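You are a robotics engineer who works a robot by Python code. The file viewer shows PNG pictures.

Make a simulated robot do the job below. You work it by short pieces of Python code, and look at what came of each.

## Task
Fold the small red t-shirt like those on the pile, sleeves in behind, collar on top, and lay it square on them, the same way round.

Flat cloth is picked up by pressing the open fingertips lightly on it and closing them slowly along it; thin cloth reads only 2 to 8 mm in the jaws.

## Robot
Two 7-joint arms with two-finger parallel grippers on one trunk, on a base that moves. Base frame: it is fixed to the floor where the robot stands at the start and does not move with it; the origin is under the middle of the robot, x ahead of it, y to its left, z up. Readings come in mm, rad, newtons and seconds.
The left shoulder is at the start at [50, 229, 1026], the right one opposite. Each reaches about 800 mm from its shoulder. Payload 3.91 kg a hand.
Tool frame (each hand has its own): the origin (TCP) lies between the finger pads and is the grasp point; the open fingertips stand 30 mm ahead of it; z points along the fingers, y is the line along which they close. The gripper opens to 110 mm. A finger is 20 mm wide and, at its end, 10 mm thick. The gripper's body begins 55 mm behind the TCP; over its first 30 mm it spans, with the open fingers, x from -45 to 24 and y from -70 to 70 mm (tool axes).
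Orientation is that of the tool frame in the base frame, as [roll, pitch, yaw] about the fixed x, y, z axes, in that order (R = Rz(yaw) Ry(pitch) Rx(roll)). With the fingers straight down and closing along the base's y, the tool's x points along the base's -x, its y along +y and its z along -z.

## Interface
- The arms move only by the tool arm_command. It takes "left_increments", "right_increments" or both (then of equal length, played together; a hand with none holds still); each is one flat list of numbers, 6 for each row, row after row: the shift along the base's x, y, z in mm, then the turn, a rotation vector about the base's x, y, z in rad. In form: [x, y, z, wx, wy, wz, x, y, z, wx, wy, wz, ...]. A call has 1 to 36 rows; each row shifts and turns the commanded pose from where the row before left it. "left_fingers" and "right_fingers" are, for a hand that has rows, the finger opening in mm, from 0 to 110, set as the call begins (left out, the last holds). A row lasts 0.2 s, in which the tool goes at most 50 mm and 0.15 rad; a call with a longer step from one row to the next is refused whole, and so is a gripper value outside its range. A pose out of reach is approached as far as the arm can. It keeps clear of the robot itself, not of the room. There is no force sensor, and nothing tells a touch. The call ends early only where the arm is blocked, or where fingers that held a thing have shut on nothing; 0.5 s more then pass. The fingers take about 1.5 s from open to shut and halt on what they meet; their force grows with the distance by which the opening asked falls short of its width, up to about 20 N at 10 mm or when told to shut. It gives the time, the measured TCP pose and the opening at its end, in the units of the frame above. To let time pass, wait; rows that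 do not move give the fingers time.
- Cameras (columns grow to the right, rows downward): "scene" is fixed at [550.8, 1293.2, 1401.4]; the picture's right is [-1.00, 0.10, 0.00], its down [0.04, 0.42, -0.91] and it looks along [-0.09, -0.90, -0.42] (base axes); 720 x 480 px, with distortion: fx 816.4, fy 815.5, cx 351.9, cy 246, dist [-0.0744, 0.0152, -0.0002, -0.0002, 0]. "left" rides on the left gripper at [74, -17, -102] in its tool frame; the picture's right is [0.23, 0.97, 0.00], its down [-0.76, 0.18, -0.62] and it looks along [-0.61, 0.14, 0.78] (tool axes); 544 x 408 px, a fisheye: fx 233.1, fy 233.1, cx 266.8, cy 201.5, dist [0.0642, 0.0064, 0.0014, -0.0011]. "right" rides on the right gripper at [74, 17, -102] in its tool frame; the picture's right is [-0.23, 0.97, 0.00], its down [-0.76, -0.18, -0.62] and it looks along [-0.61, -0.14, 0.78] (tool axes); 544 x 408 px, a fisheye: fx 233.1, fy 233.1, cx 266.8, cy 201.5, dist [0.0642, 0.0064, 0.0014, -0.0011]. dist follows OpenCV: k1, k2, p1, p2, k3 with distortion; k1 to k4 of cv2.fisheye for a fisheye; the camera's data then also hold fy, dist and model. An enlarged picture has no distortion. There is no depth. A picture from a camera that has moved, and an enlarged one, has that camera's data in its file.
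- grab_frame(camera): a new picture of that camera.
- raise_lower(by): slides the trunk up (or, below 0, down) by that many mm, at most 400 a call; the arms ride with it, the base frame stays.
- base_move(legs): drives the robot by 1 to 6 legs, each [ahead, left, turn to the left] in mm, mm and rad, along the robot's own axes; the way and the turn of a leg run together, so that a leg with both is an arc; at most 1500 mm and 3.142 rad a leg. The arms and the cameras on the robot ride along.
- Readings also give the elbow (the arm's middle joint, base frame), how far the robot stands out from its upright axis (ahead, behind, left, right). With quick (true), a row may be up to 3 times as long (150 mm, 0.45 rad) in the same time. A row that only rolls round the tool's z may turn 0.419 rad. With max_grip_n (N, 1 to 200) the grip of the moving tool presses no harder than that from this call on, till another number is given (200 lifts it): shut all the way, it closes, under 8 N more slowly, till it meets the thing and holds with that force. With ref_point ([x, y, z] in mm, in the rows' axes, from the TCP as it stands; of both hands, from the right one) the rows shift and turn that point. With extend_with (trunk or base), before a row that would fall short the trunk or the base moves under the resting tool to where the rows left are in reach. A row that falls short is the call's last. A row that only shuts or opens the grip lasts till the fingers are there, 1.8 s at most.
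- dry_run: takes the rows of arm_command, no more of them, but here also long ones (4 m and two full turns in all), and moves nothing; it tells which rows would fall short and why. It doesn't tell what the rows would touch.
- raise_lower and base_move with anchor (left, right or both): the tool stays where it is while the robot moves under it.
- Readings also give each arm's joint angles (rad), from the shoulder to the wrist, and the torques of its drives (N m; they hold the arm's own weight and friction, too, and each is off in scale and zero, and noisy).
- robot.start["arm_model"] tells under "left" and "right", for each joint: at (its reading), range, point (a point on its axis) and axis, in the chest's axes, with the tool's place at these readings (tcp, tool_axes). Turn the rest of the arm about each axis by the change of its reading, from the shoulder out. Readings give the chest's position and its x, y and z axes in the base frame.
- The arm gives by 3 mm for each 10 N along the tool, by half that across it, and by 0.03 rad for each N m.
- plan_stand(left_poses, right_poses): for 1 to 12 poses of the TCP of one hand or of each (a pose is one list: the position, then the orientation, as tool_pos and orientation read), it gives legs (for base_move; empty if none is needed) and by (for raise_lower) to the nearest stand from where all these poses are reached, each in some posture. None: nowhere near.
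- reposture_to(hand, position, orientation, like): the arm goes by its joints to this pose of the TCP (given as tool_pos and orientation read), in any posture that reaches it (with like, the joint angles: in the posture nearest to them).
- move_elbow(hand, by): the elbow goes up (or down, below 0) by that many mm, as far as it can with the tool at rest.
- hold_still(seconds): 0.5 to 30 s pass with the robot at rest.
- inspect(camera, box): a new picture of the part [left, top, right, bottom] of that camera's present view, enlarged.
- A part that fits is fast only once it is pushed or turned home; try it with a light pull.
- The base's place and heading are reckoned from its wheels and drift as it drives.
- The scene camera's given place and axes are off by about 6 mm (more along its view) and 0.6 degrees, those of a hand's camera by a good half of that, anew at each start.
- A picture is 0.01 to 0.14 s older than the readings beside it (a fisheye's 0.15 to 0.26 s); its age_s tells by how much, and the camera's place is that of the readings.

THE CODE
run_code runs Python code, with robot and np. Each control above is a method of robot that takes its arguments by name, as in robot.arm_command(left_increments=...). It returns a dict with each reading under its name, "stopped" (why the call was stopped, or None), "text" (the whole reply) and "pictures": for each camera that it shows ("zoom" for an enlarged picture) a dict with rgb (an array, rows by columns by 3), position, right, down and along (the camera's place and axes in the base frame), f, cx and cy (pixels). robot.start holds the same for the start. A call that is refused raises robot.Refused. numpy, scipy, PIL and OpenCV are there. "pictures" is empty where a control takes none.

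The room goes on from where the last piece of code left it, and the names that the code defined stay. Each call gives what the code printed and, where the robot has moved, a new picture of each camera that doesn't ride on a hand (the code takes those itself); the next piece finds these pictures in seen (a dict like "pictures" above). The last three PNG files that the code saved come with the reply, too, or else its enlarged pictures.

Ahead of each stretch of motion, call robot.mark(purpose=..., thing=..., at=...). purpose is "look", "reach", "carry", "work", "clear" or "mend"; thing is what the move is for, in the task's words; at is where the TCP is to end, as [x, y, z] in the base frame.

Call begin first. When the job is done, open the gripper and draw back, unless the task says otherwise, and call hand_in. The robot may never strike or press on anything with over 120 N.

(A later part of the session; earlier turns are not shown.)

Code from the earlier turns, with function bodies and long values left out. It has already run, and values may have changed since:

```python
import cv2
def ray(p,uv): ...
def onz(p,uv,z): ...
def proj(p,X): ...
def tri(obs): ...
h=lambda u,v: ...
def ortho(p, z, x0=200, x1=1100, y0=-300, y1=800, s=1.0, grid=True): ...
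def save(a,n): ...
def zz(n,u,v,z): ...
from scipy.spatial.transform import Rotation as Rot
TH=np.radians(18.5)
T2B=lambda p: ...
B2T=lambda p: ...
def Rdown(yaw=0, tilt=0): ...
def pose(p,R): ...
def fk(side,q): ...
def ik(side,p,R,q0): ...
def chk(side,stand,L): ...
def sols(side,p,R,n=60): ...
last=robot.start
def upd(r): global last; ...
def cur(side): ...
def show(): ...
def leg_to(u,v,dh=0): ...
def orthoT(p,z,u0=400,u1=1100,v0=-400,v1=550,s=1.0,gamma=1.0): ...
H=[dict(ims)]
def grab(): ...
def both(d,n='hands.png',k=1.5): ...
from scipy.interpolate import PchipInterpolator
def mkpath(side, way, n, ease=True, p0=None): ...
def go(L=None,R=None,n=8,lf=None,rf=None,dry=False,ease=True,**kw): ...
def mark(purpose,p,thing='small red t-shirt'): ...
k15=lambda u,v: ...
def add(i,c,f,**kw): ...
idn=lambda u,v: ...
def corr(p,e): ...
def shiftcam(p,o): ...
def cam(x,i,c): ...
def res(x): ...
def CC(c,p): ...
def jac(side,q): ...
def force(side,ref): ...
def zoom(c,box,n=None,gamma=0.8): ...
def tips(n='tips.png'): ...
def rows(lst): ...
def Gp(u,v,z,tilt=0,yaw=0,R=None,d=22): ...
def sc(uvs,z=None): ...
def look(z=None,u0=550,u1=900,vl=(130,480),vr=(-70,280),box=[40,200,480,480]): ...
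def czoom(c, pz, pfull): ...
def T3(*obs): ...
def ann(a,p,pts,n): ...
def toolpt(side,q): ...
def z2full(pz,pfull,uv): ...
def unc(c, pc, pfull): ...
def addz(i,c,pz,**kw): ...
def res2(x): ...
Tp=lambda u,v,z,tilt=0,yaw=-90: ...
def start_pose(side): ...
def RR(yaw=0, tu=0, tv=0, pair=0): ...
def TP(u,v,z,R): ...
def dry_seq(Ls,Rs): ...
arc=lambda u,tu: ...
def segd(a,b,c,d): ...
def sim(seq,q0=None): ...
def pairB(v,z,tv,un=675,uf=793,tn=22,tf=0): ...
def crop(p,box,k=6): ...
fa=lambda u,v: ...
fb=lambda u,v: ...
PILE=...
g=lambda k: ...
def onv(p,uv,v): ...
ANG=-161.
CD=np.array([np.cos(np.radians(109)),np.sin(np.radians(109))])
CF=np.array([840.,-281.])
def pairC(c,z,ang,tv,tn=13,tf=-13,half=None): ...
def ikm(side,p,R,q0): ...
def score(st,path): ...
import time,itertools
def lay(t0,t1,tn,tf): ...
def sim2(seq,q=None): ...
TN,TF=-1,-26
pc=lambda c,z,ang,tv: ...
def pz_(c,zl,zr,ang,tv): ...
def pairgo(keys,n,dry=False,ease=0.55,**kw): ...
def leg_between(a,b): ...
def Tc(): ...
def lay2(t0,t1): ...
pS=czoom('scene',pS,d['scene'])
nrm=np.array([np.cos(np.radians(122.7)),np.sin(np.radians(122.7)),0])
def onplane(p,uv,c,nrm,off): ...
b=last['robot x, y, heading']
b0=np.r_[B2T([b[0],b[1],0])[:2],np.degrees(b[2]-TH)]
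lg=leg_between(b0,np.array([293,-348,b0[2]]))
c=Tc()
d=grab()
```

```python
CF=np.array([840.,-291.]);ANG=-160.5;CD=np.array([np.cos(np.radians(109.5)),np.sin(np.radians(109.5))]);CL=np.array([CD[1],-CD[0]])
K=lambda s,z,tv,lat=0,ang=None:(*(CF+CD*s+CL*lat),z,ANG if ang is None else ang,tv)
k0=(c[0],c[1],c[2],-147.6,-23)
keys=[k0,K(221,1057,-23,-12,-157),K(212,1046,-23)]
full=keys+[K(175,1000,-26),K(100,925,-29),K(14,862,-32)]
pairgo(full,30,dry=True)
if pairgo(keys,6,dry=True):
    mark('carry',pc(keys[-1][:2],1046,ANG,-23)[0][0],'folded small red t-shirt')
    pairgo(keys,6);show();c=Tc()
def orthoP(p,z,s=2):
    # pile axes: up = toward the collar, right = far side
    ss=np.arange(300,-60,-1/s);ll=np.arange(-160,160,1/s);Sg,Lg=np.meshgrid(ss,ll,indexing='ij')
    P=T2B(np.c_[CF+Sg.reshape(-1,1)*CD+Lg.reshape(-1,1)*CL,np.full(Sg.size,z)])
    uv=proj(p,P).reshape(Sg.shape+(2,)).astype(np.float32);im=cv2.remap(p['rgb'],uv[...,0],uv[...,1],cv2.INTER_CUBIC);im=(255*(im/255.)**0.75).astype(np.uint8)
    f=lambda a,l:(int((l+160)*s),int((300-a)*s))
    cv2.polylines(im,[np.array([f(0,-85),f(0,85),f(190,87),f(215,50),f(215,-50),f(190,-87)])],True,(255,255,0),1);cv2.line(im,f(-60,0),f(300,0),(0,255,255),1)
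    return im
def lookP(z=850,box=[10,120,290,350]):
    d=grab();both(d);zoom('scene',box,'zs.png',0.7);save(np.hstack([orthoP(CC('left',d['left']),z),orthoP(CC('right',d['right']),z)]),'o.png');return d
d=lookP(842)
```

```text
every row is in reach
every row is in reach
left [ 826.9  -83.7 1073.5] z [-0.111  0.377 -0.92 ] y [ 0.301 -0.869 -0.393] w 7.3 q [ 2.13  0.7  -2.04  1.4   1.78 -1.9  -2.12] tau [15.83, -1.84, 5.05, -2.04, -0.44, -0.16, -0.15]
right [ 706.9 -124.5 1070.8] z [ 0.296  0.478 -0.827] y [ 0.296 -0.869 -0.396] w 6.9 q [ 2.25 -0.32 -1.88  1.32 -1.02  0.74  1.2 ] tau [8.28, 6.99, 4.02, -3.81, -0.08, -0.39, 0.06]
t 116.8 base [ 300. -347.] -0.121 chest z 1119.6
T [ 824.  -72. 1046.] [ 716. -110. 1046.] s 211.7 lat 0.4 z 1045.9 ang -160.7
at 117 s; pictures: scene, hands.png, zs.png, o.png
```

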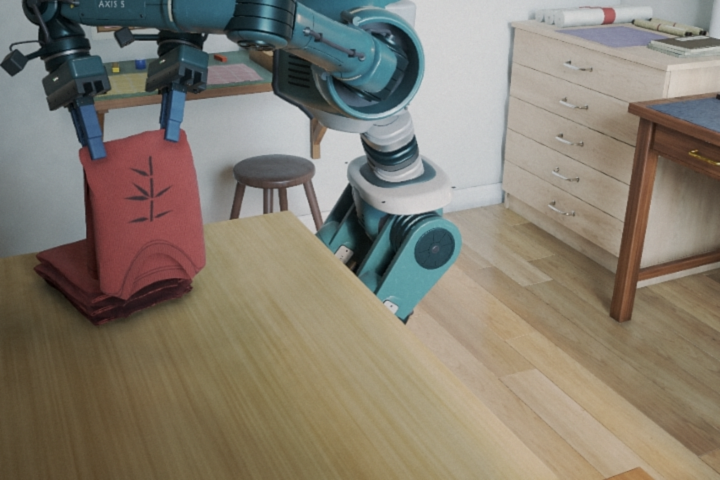

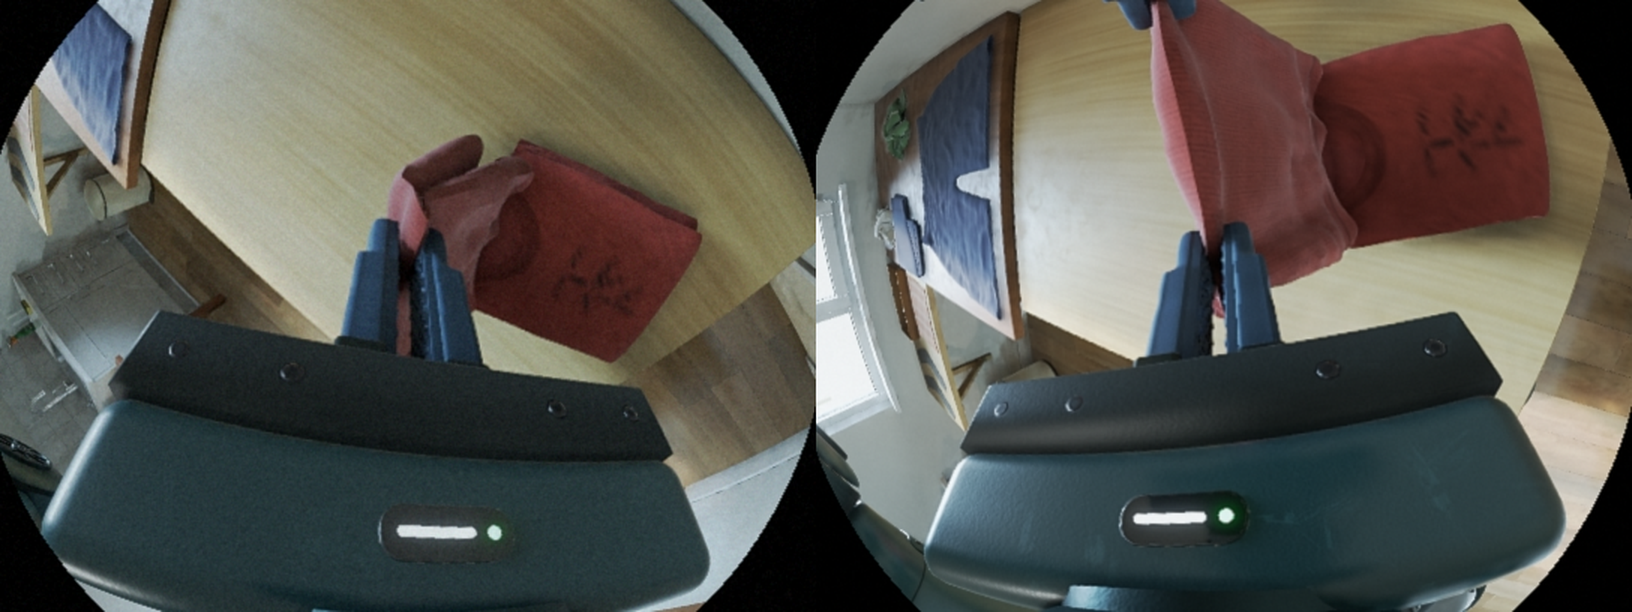

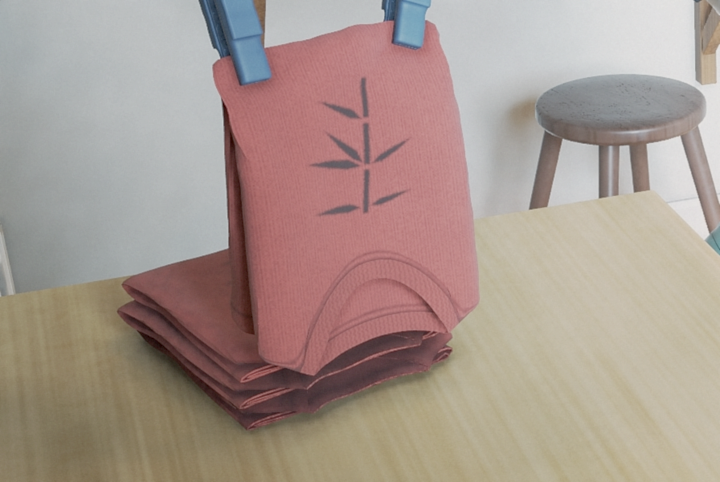

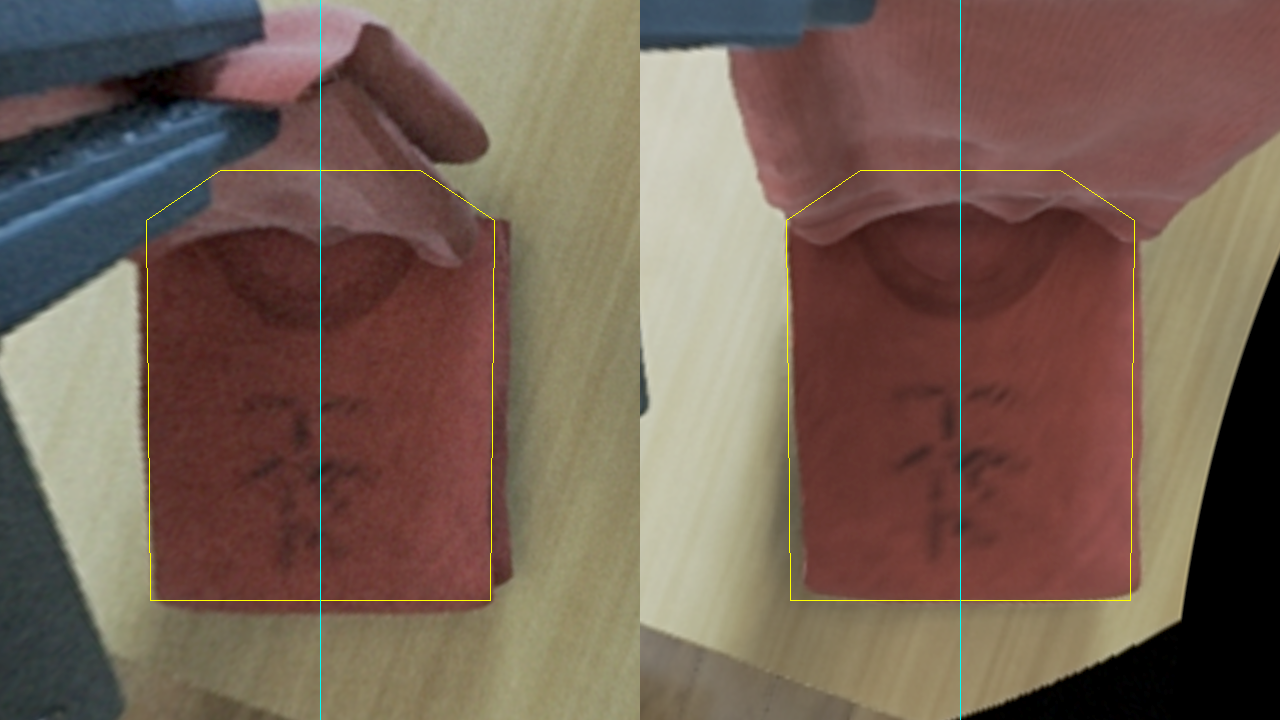

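```python
keys=[K(212,1046,-23),K(220,1029,-23),K(211,1018,-23),K(170,1010,-24),K(122,982,-26)]
if pairgo(keys,10,dry=True):
    mark('carry',pc(K(14,862,-32)[:2],862,ANG,-32)[0][0],'folded small red t-shirt')
    pairgo(keys,10);show();c=Tc()
    d=lookP(842,[10,150,250,350])
```

```text
every row is in reach
left [ 856.8 -169.4 1008.8] z [-0.126  0.417 -0.9  ] y [ 0.295 -0.851 -0.435] w 7.3 q [ 1.96  0.42 -2.07  1.21  1.81 -1.8  -2.03] tau [18.57, -0.44, 4.31, -2.05, -0.52, -0.27, -0.04]
right [ 737.1 -210.8 1005.9] z [ 0.281  0.514 -0.81 ] y [ 0.295 -0.85  -0.437] w 6.9 q [ 2.12 -0.09 -2.01  1.58 -1.21  0.55  1.22] tau [9.44, 4.19, 4.61, -2.8, -0.04, -0.32, 0.03]
t 122.0 base [ 300. -347.] -0.121 chest z 1118.7
T [ 853. -157.  982.] [ 746. -195.  982.] s 121.9 lat -0.0 z 981.7 ang -160.3
at 122 s; pictures: scene, hands.png, zs.png, o.png
```

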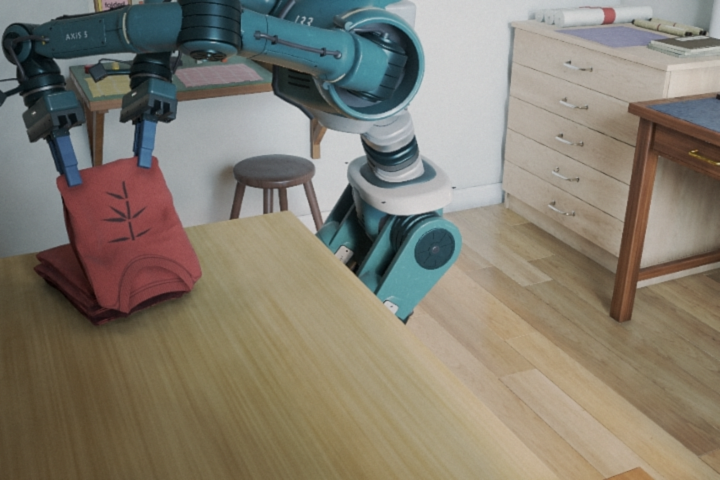

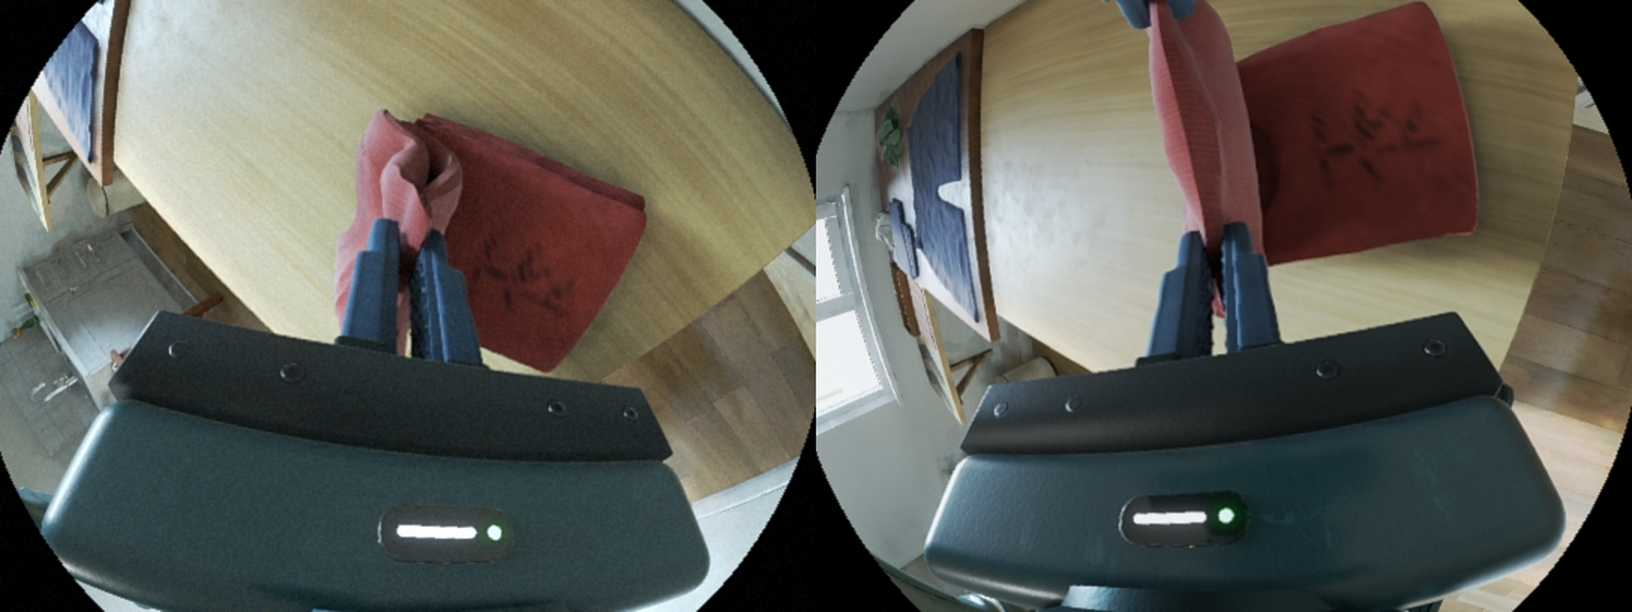

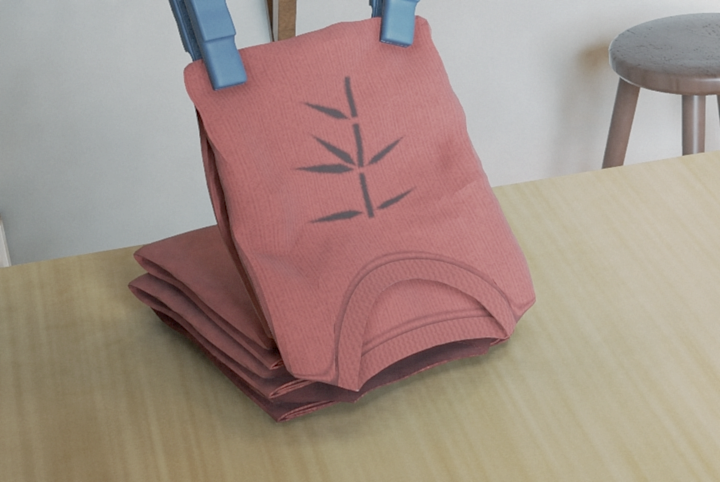

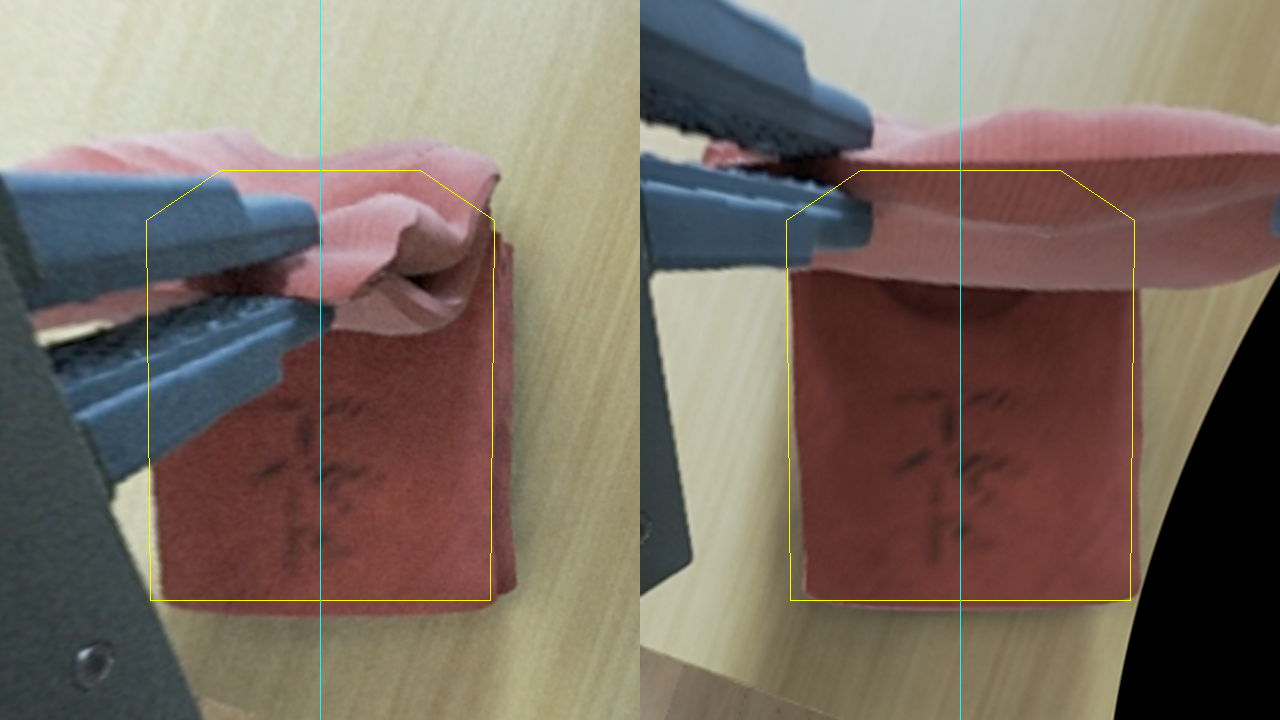

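```python
for tv in(-38,-35,-32):
    keys=[K(122,982,-26),K(70,934,-29,1),K(34,888,(tv-30)/2,2),K(17,861,tv,2)]
    if pairgo(keys,10,dry=True):
        pairgo(keys,10);show();c=Tc();TVE=tv
        d=lookP(858,[10,170,230,350]);break
```

```text
left hand would fall short: row 10 (row 10: joint 4 at its end (1 is at the shoulder); short by 11.0 mm and 0.017 rad; no clear posture reaches the last pose from here; it does with the base 71.0 mm ahead and -71.0 to the left; it does with the tool turned by [-0.419, -0.314, 0.0] rad about the base axes; with extend_with the robot looks for a place from which the rows are in reach)
every row is in reach
left [ 893.5 -271.5  885.9] z [-0.173  0.547 -0.819] y [ 0.267 -0.775 -0.573] w 7.3 q [ 1.44 -0.29 -2.24  0.02  1.75 -1.84 -2.42] tau [20.81, -0.7, 0.11, -2.32, -0.53, -0.37, -0.01]
right [ 774.7 -312.8  882.4] z [ 0.245  0.63  -0.737] y [ 0.26  -0.775 -0.576] w 6.9 q [ 1.78  0.2  -2.16  1.63 -1.32  0.28  0.97] tau [11.55, 0.69, 4.98, -0.9, 0.0, -0.38, 0.05]
t 124.8 base [ 300. -347.] -0.121 chest z 1120.0
T [ 888. -255.  861.] [ 782. -294.  860.] s 17.2 lat 1.0 z 860.8 ang -159.9
at 126 s; pictures: scene, hands.png, zs.png, o.png
```

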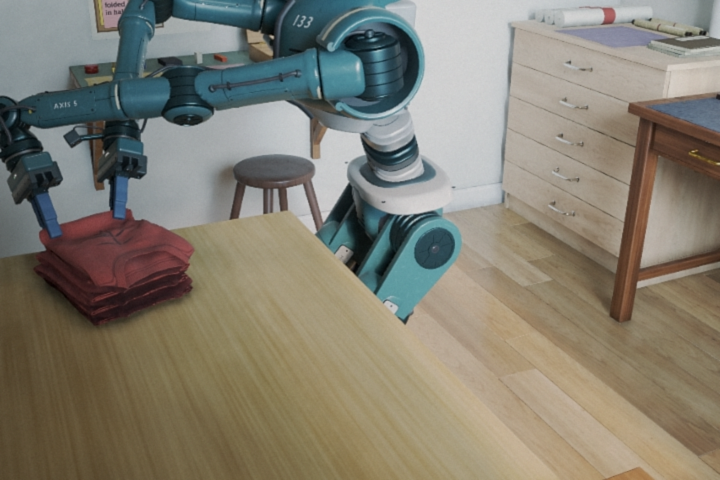

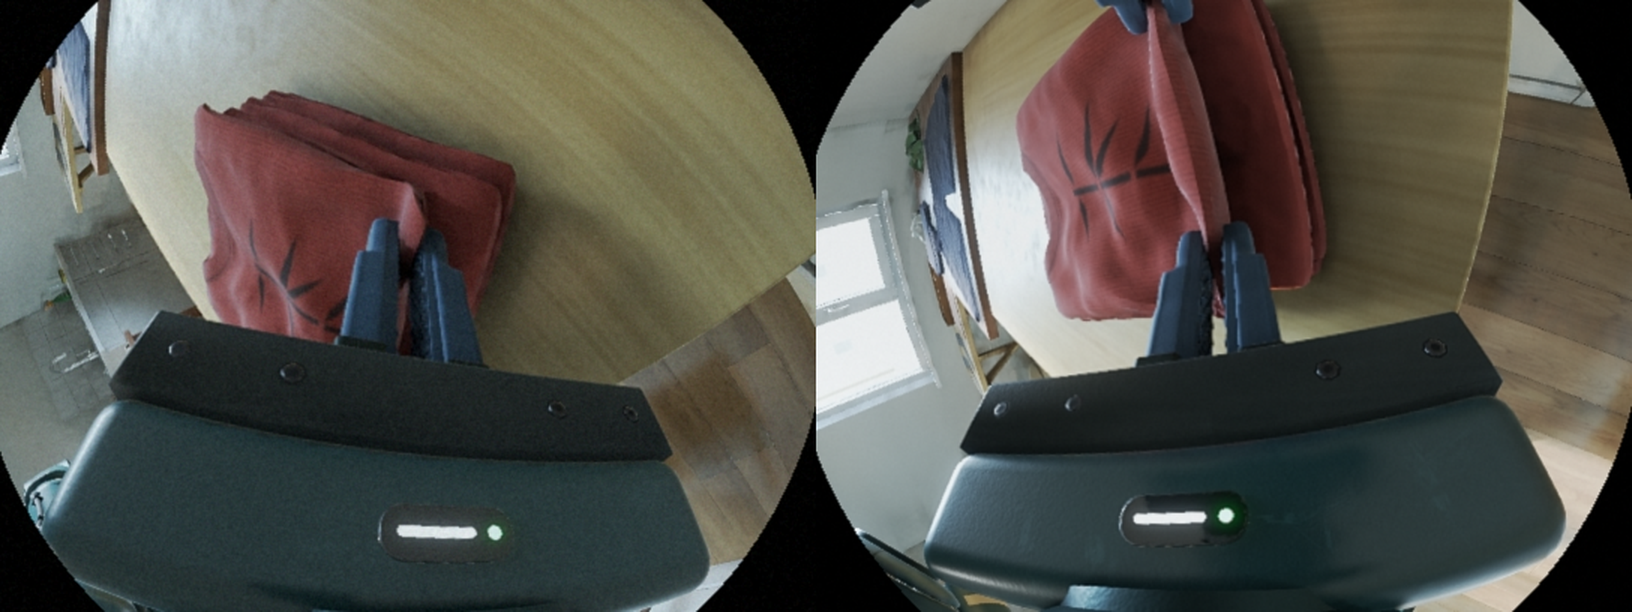

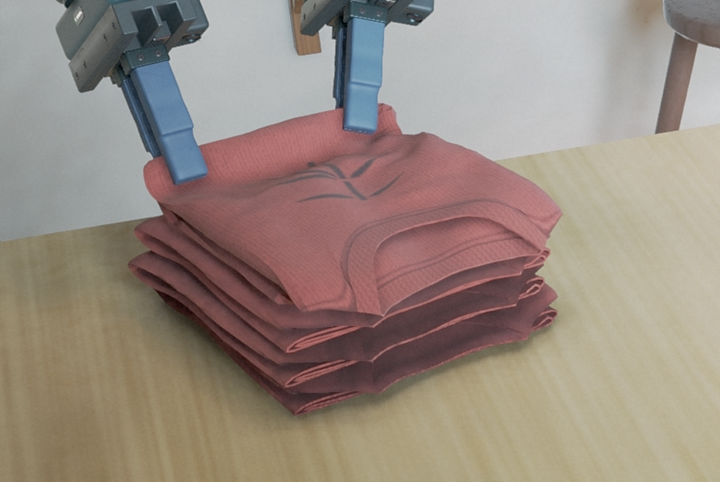

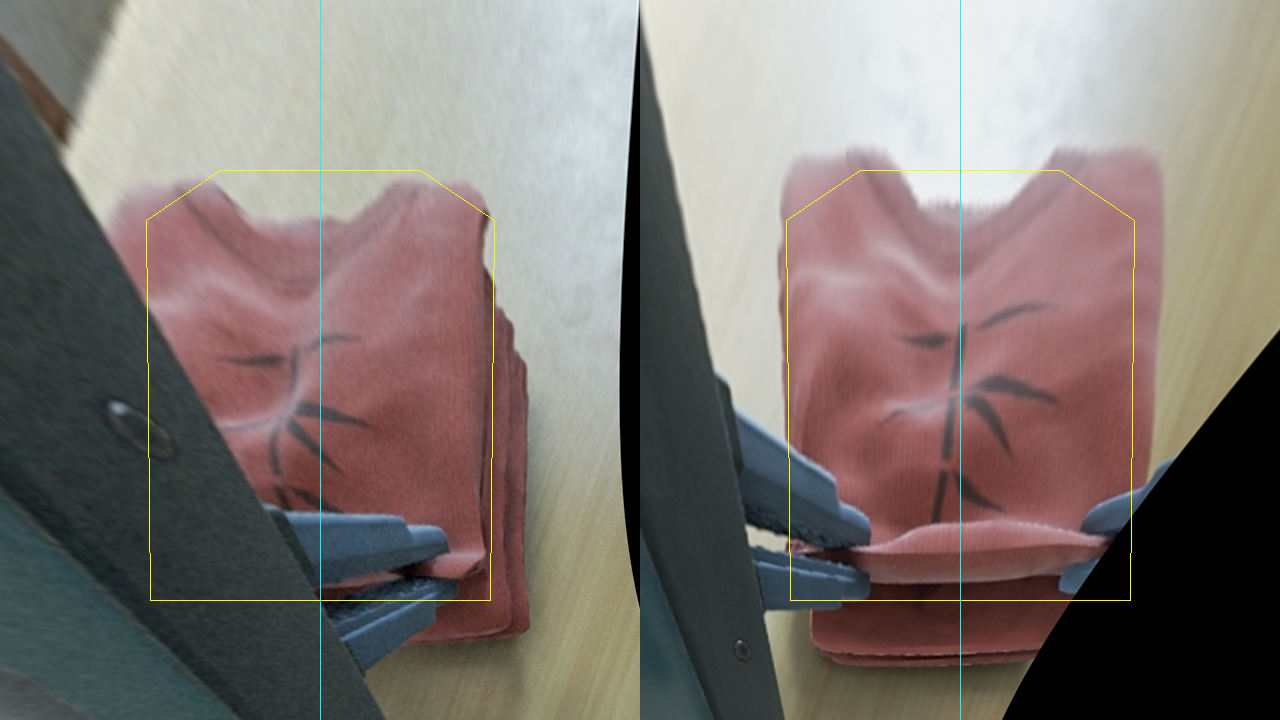

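```python
def pairgo(keys,n,dry=False,ease=0.55,**kw):
    K_=np.array([list(k)+[0]*(6-len(k)) for k in keys],float)
    dl=np.sqrt((np.diff(K_[:,:3],axis=0)**2).sum(1)+(np.diff(K_[:,3:6],axis=0)**2).sum(1)*(np.pi/180*250)**2)+1e-6
    s=np.r_[0,np.cumsum(dl)];s/=s[-1];t=np.linspace(0,1,n+1);t=np.clip((1-ease)*t+ease*t*t*(3-2*t),0,1)
    Q=PchipInterpolator(s,K_)(t);a={}
    for i,side in enumerate(('left','right')):
        ws=[pairC(k[:2],k[2],k[3],k[4],TN+k[5],TF+k[5])[i] for k in Q];out=[]
        for w0,w1 in zip(ws[:-1],ws[1:]): out+=list(T2B(w1[0]-w0[0]))+list(Rot.from_matrix(w1[1]@w0[1].T).as_rotvec())
        a[side+'_increments']=[float(x) for x in out]
    if dry: r=robot.dry_run(**a);print(r['text']);return 'every row' in r['text']
    return upd(robot.arm_command(**a,**kw))
keys=[(*K(17,861,-35,2),0),(*K(2,862,-34,2),-5),(*K(-22,864,-32,2),-10),(*K(-30,885,-27,2),-10),(*K(0,945,-15,2),-6)]
if pairgo(keys,11,dry=True):
    mark('clear',pc(keys[-1][:2],945,ANG,-15)[0][0],'folded small red t-shirt')
    upd(robot.arm_command(left_increments=rows([[0,0,0]]),right_increments=rows([[0,0,0]]),left_fingers=20,right_fingers=20))
    pairgo(keys,11);show();c=Tc()
    d=lookP(858,[10,170,230,350])
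```

```text
every row is in reach
left [ 894.7 -280.   974.1] z [ 0.034  0.281 -0.959] y [ 0.315 -0.914 -0.257] w 20.5 q [ 1.82  0.2  -1.95  1.    1.74 -1.63 -1.97] tau [19.58, -0.24, 4.1, -1.89, -0.2, -0.3, -0.08]
right [ 774.8 -320.5  969.4] z [ 0.426  0.378 -0.822] y [ 0.309 -0.915 -0.261] w 20.1 q [ 1.95  0.2  -1.98  1.76 -1.72  0.73  1.33] tau [10.3, 1.82, 5.6, -2.13, -0.23, -0.26, -0.02]
t 135.9 base [ 300. -347.] -0.121 chest z 1120.6
T [ 896. -272.  945.] [ 788. -309.  945.] s 0.1 lat 1.8 z 945.0 ang -160.8
at 136 s; pictures: scene, hands.png, zs.png, o.png
```

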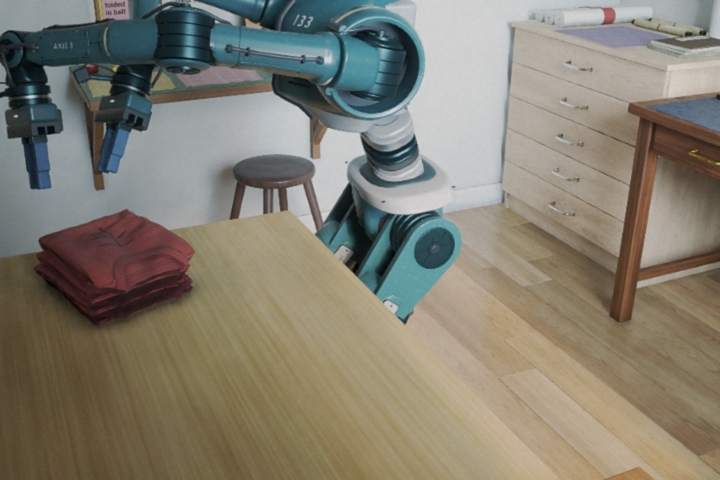

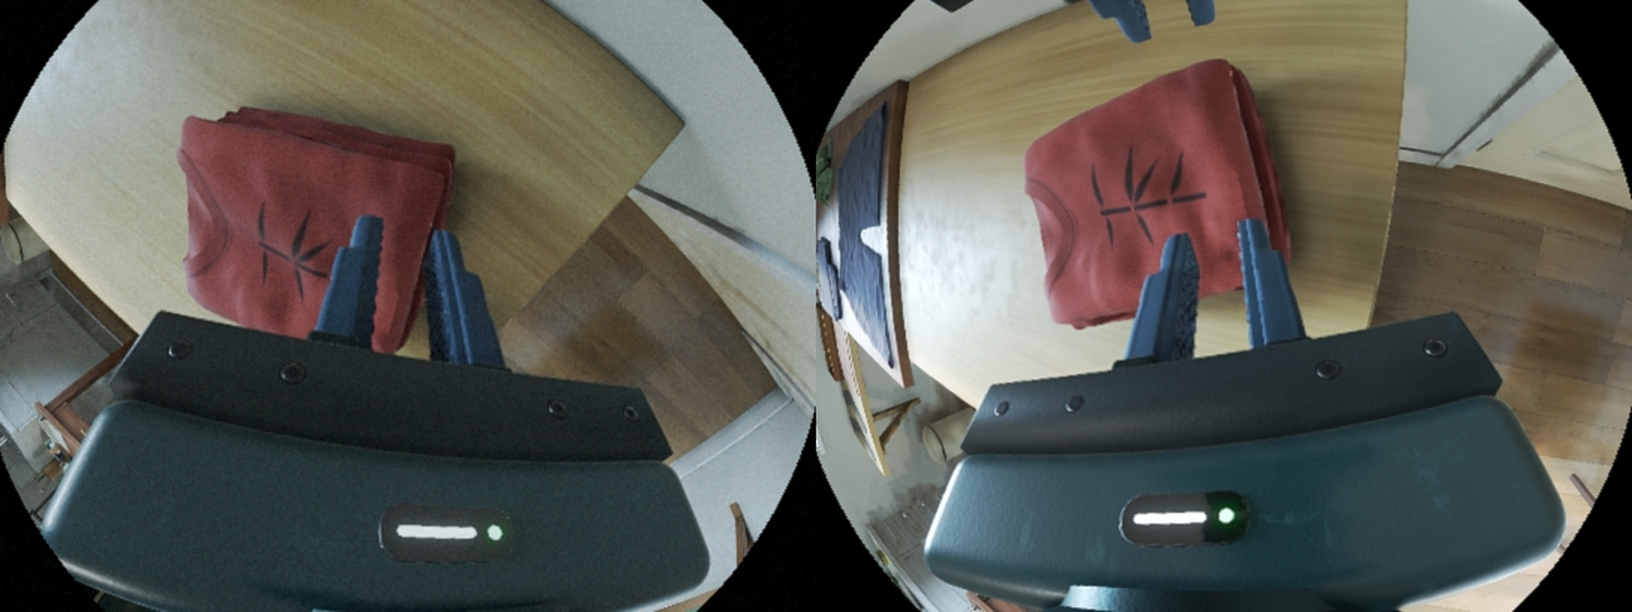

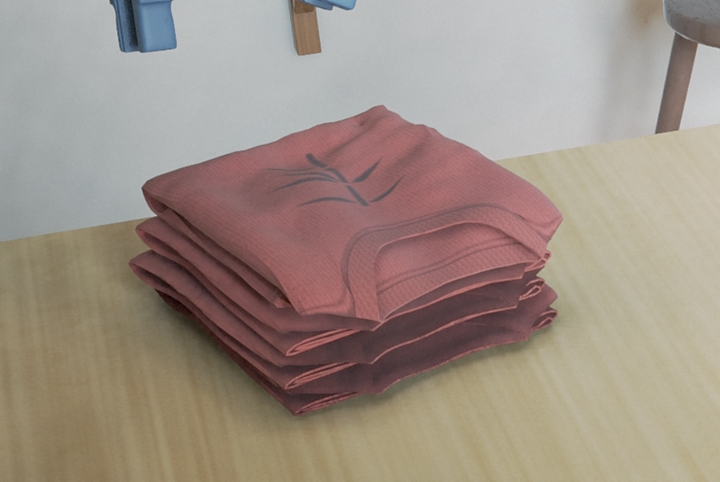

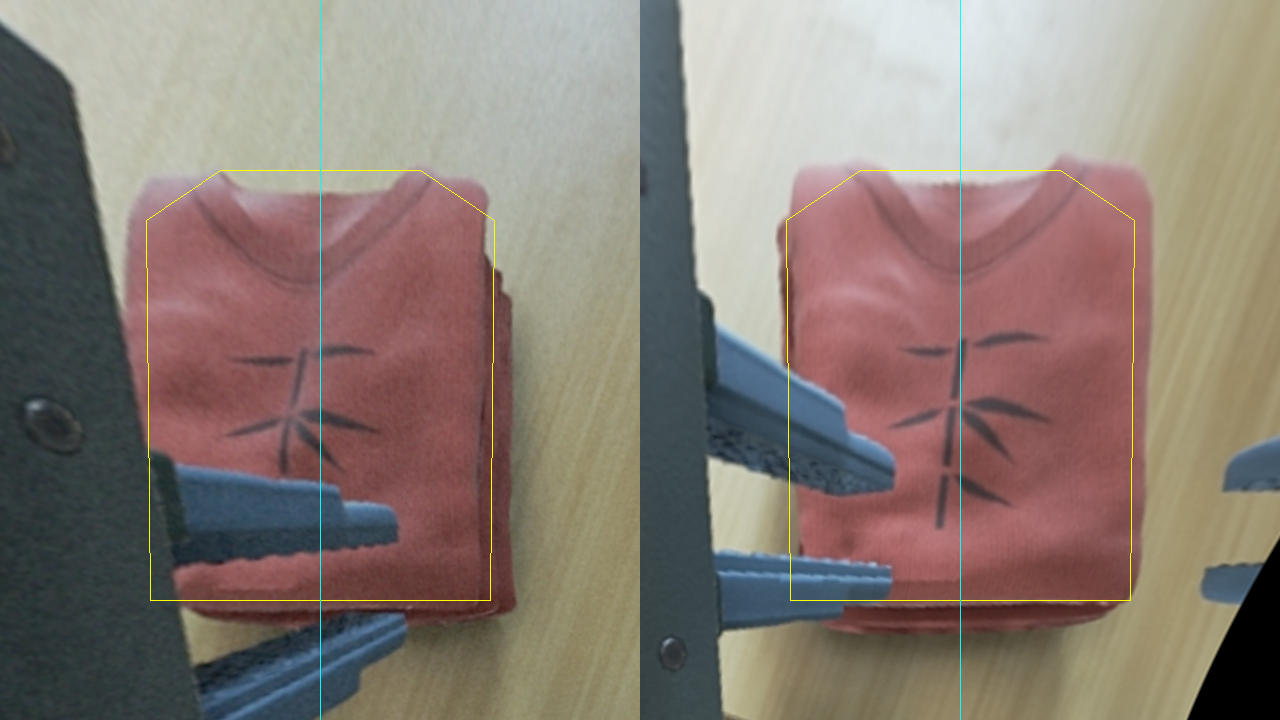

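```python
d=H[-1]
aS,pS=zoom('scene',[20,195,210,335],'z1.png',0.65);aL,pL=zoom('left',[105,50,325,250],None,0.65);aR,pR=zoom('right',[120,25,335,235],None,0.65)
save(cv2.resize(np.hstack([aL,aR]),None,fx=1.4,fy=1.4,interpolation=cv2.INTER_CUBIC),'z2.png')
Lc_,Rc_,Sc_=CC('left',d['left']),CC('right',d['right']),CC('scene',d['scene'])
a,pZ=zoom('scene',[10,170,230,350]);pZ=czoom('scene',pZ,d['scene'])
def PS(X): X=X[0];return [round(float((X[:2]-CF)@CD)),round(float((X[:2]-CF)@CL)),float(X[2])]
print('tipF',PS(T3((Lc_,k15(177,152)),(Rc_,k15(1025,178)),(pZ,(383,320)))))
print('tipN',PS(T3((Lc_,k15(183,260)),(Rc_,k15(1045,280)),(pZ,(547,243)))))
print('shF',PS(T3((Lc_,k15(188,116)),(Rc_,k15(1028,148)),(pZ,(300,314)))))
print('foF',PS(T3((Lc_,k15(449,178)),(Rc_,k15(1226,61)),(pZ,(142,187)))))
print('foN',PS(T3((Lc_,k15(395,350)),(pZ,(382,105)))))
print('pile',{k:PS(v) for k,v in PILE.items()})
dd=np.abs(d['scene']['rgb'].astype(int)-H[0]['scene']['rgb']).sum(2);save(np.hstack([crop(H[0]['scene'],[20,195,210,335],4),crop(d['scene'],[20,195,210,335],4)]),'z3.png')
```

```text
tipF [229, 55, 849.0]
tipN [225, -53, 852.0]
shF [208, 85, 856.0]
foF [-3, 77, 861.0]
foN [-1, -80, 860.0]
pile {'tipN': [216, -52, 833.0], 'tipF': [215, 45, 832.0], 'shN': [190, -88, 838.0], 'shF': [189, 86, 838.0], 'foN': [14, -80, 841.0], 'foF': [5, 87, 837.0], 'print': [89, -10, 838.0]}
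at 136 s; pictures: z1.png, z2.png, z3.png
```

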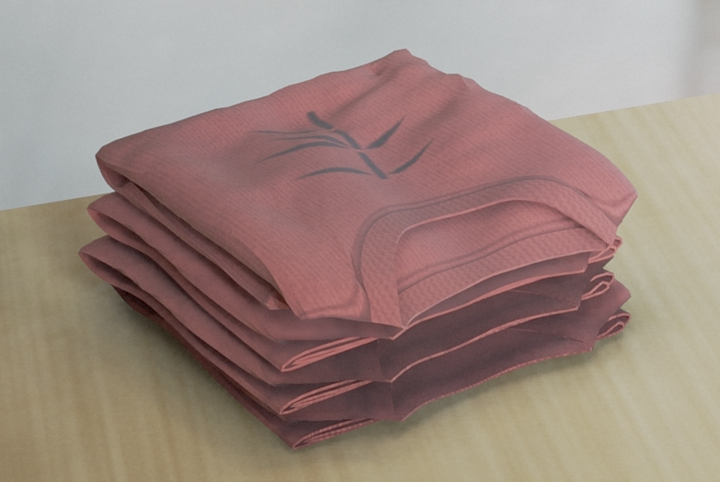

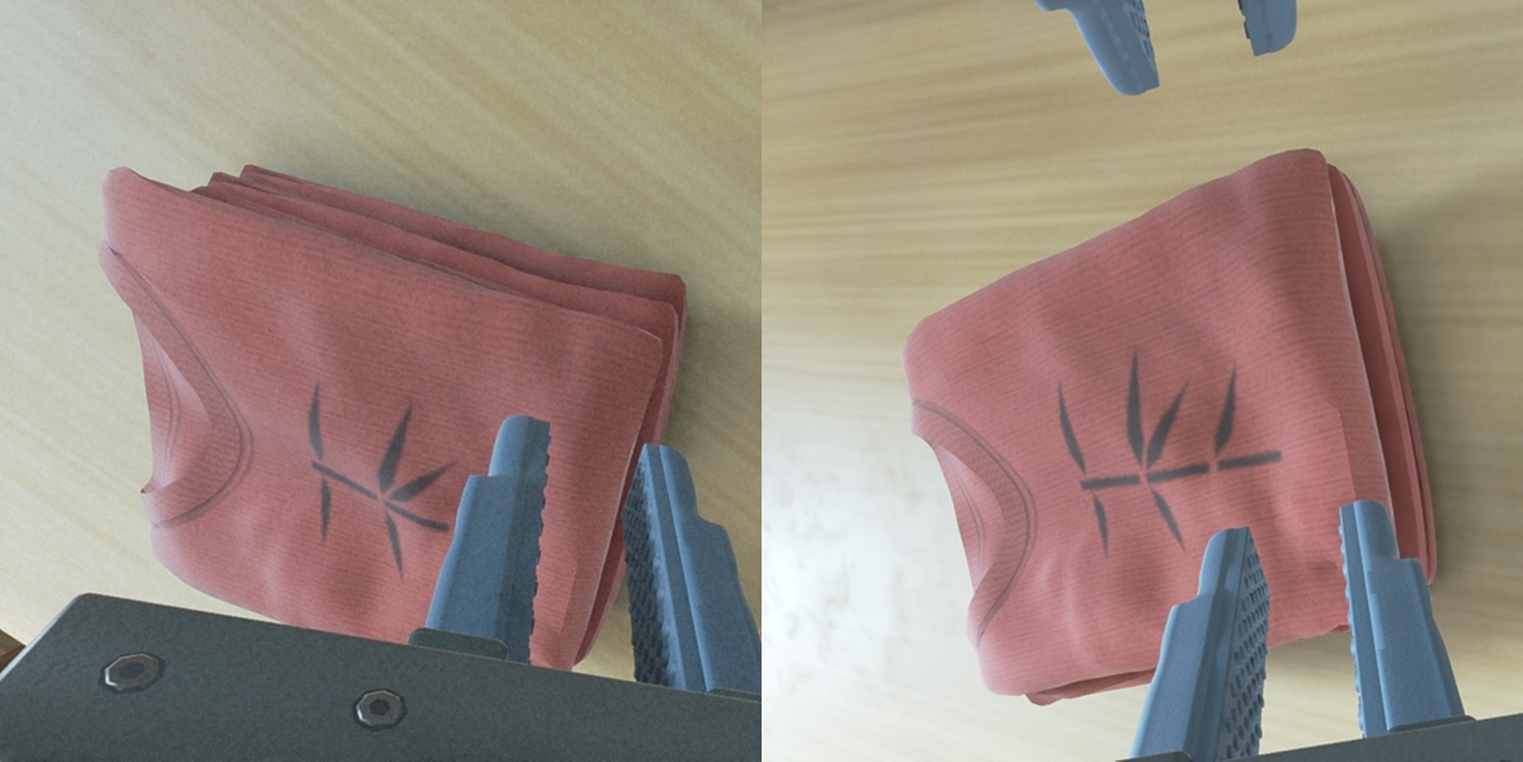

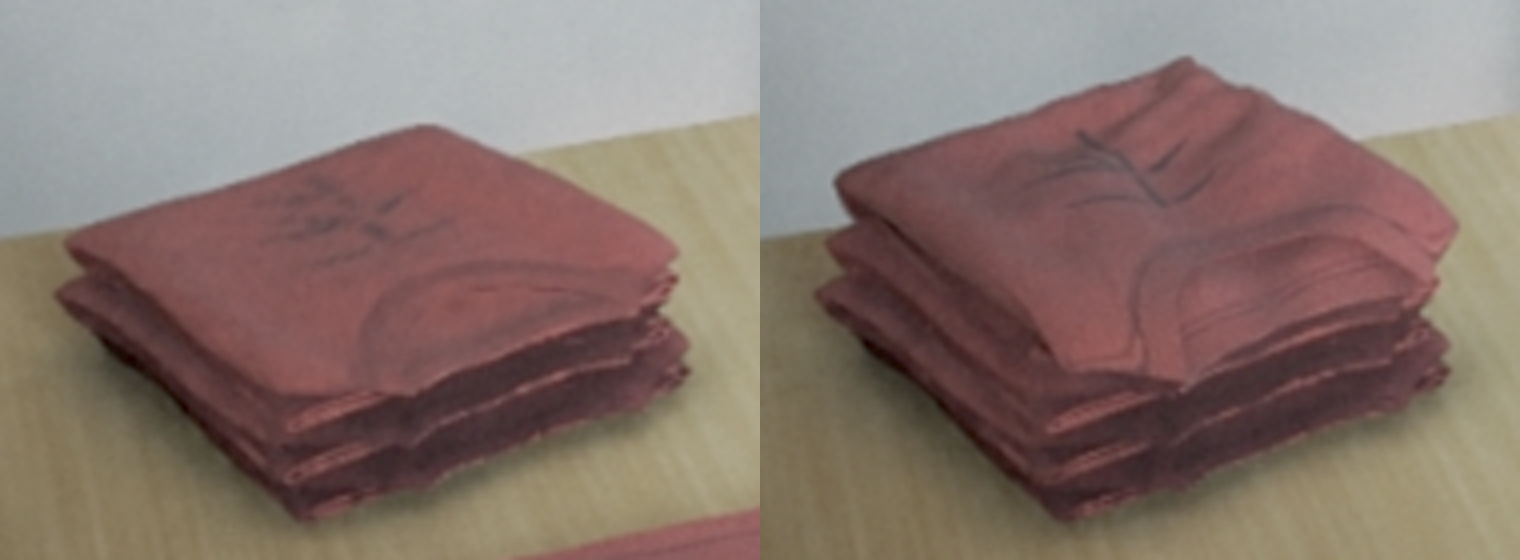

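```python
Lw=[TP(820,-240,1000,RR(0,-5,-8,-150)),TP(680,-170,1030,RR(0,0,0,-135))];Rw=[TP(710,-340,1000,RR(0,-22,-8,-152)),TP(600,-440,1030,RR(0,-10,0,-140))]
r=go(L=Lw,R=Rw,n=9,dry=True)
if 'every row' in r['text']:
    mark('clear',Lw[-1][0],'folded small red t-shirt')
    go(L=Lw,R=Rw,n=9,lf=110,rf=110);show()
d=grab();both(d);zoom('scene',[20,195,210,335],'z1.png',0.65);
```

```text
every row is in reach
left [ 680.4 -169.8 1060.2] z [-0.004  0.001 -1.   ] y [ 0.707 -0.707 -0.004] w 109.9 q [ 2.18  1.   -1.82  2.11  1.99 -1.64 -1.15] tau [10.56, -2.56, 4.85, -1.83, 0.04, -0.18, -0.08]
right [ 595.9 -444.3 1059.5] z [ 0.129  0.119 -0.985] y [ 0.645 -0.764 -0.007] w 109.6 q [ 2.25  0.57 -1.75  2.22 -1.11  1.27  0.75] tau [7.22, -0.28, 3.94, -3.39, -0.12, -0.03, 0.03]
t 138.2 base [ 300. -347.] -0.121 chest z 1118.9
at 138 s; pictures: scene, hands.png, z1.png
```

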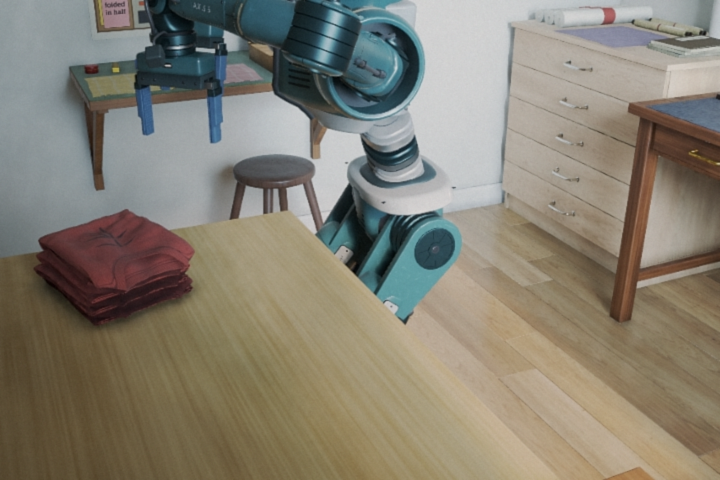

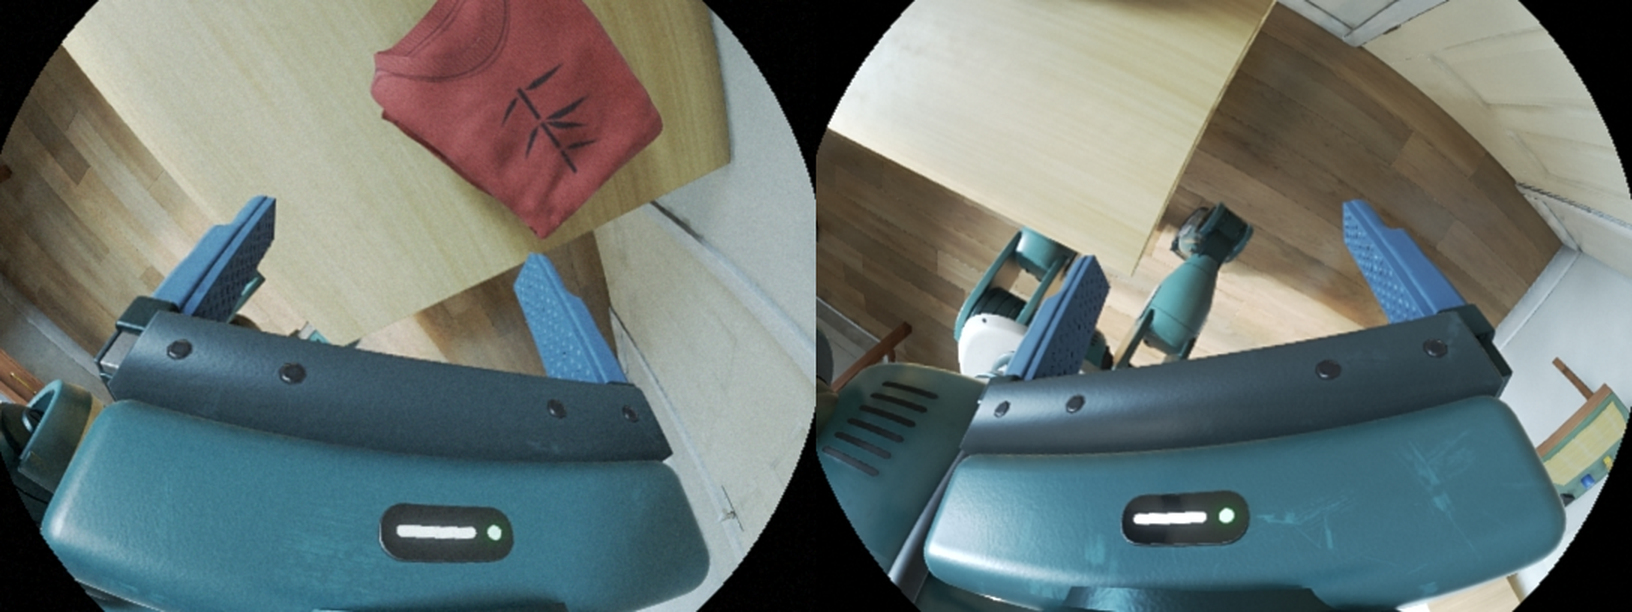

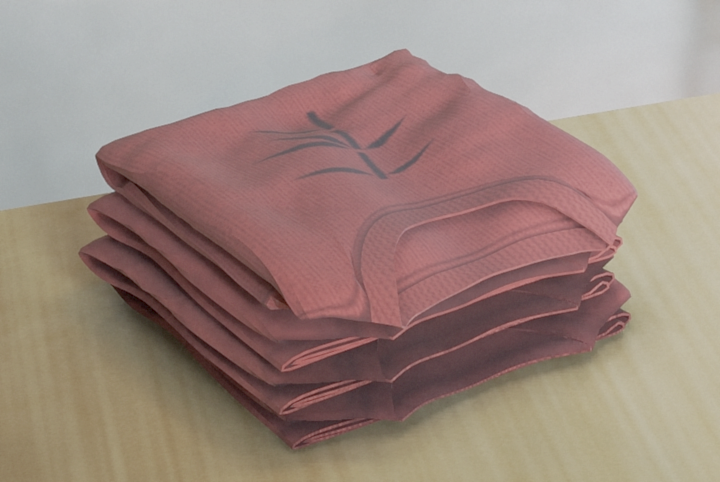

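Request:
hand_in()

```text
Handed in.
```

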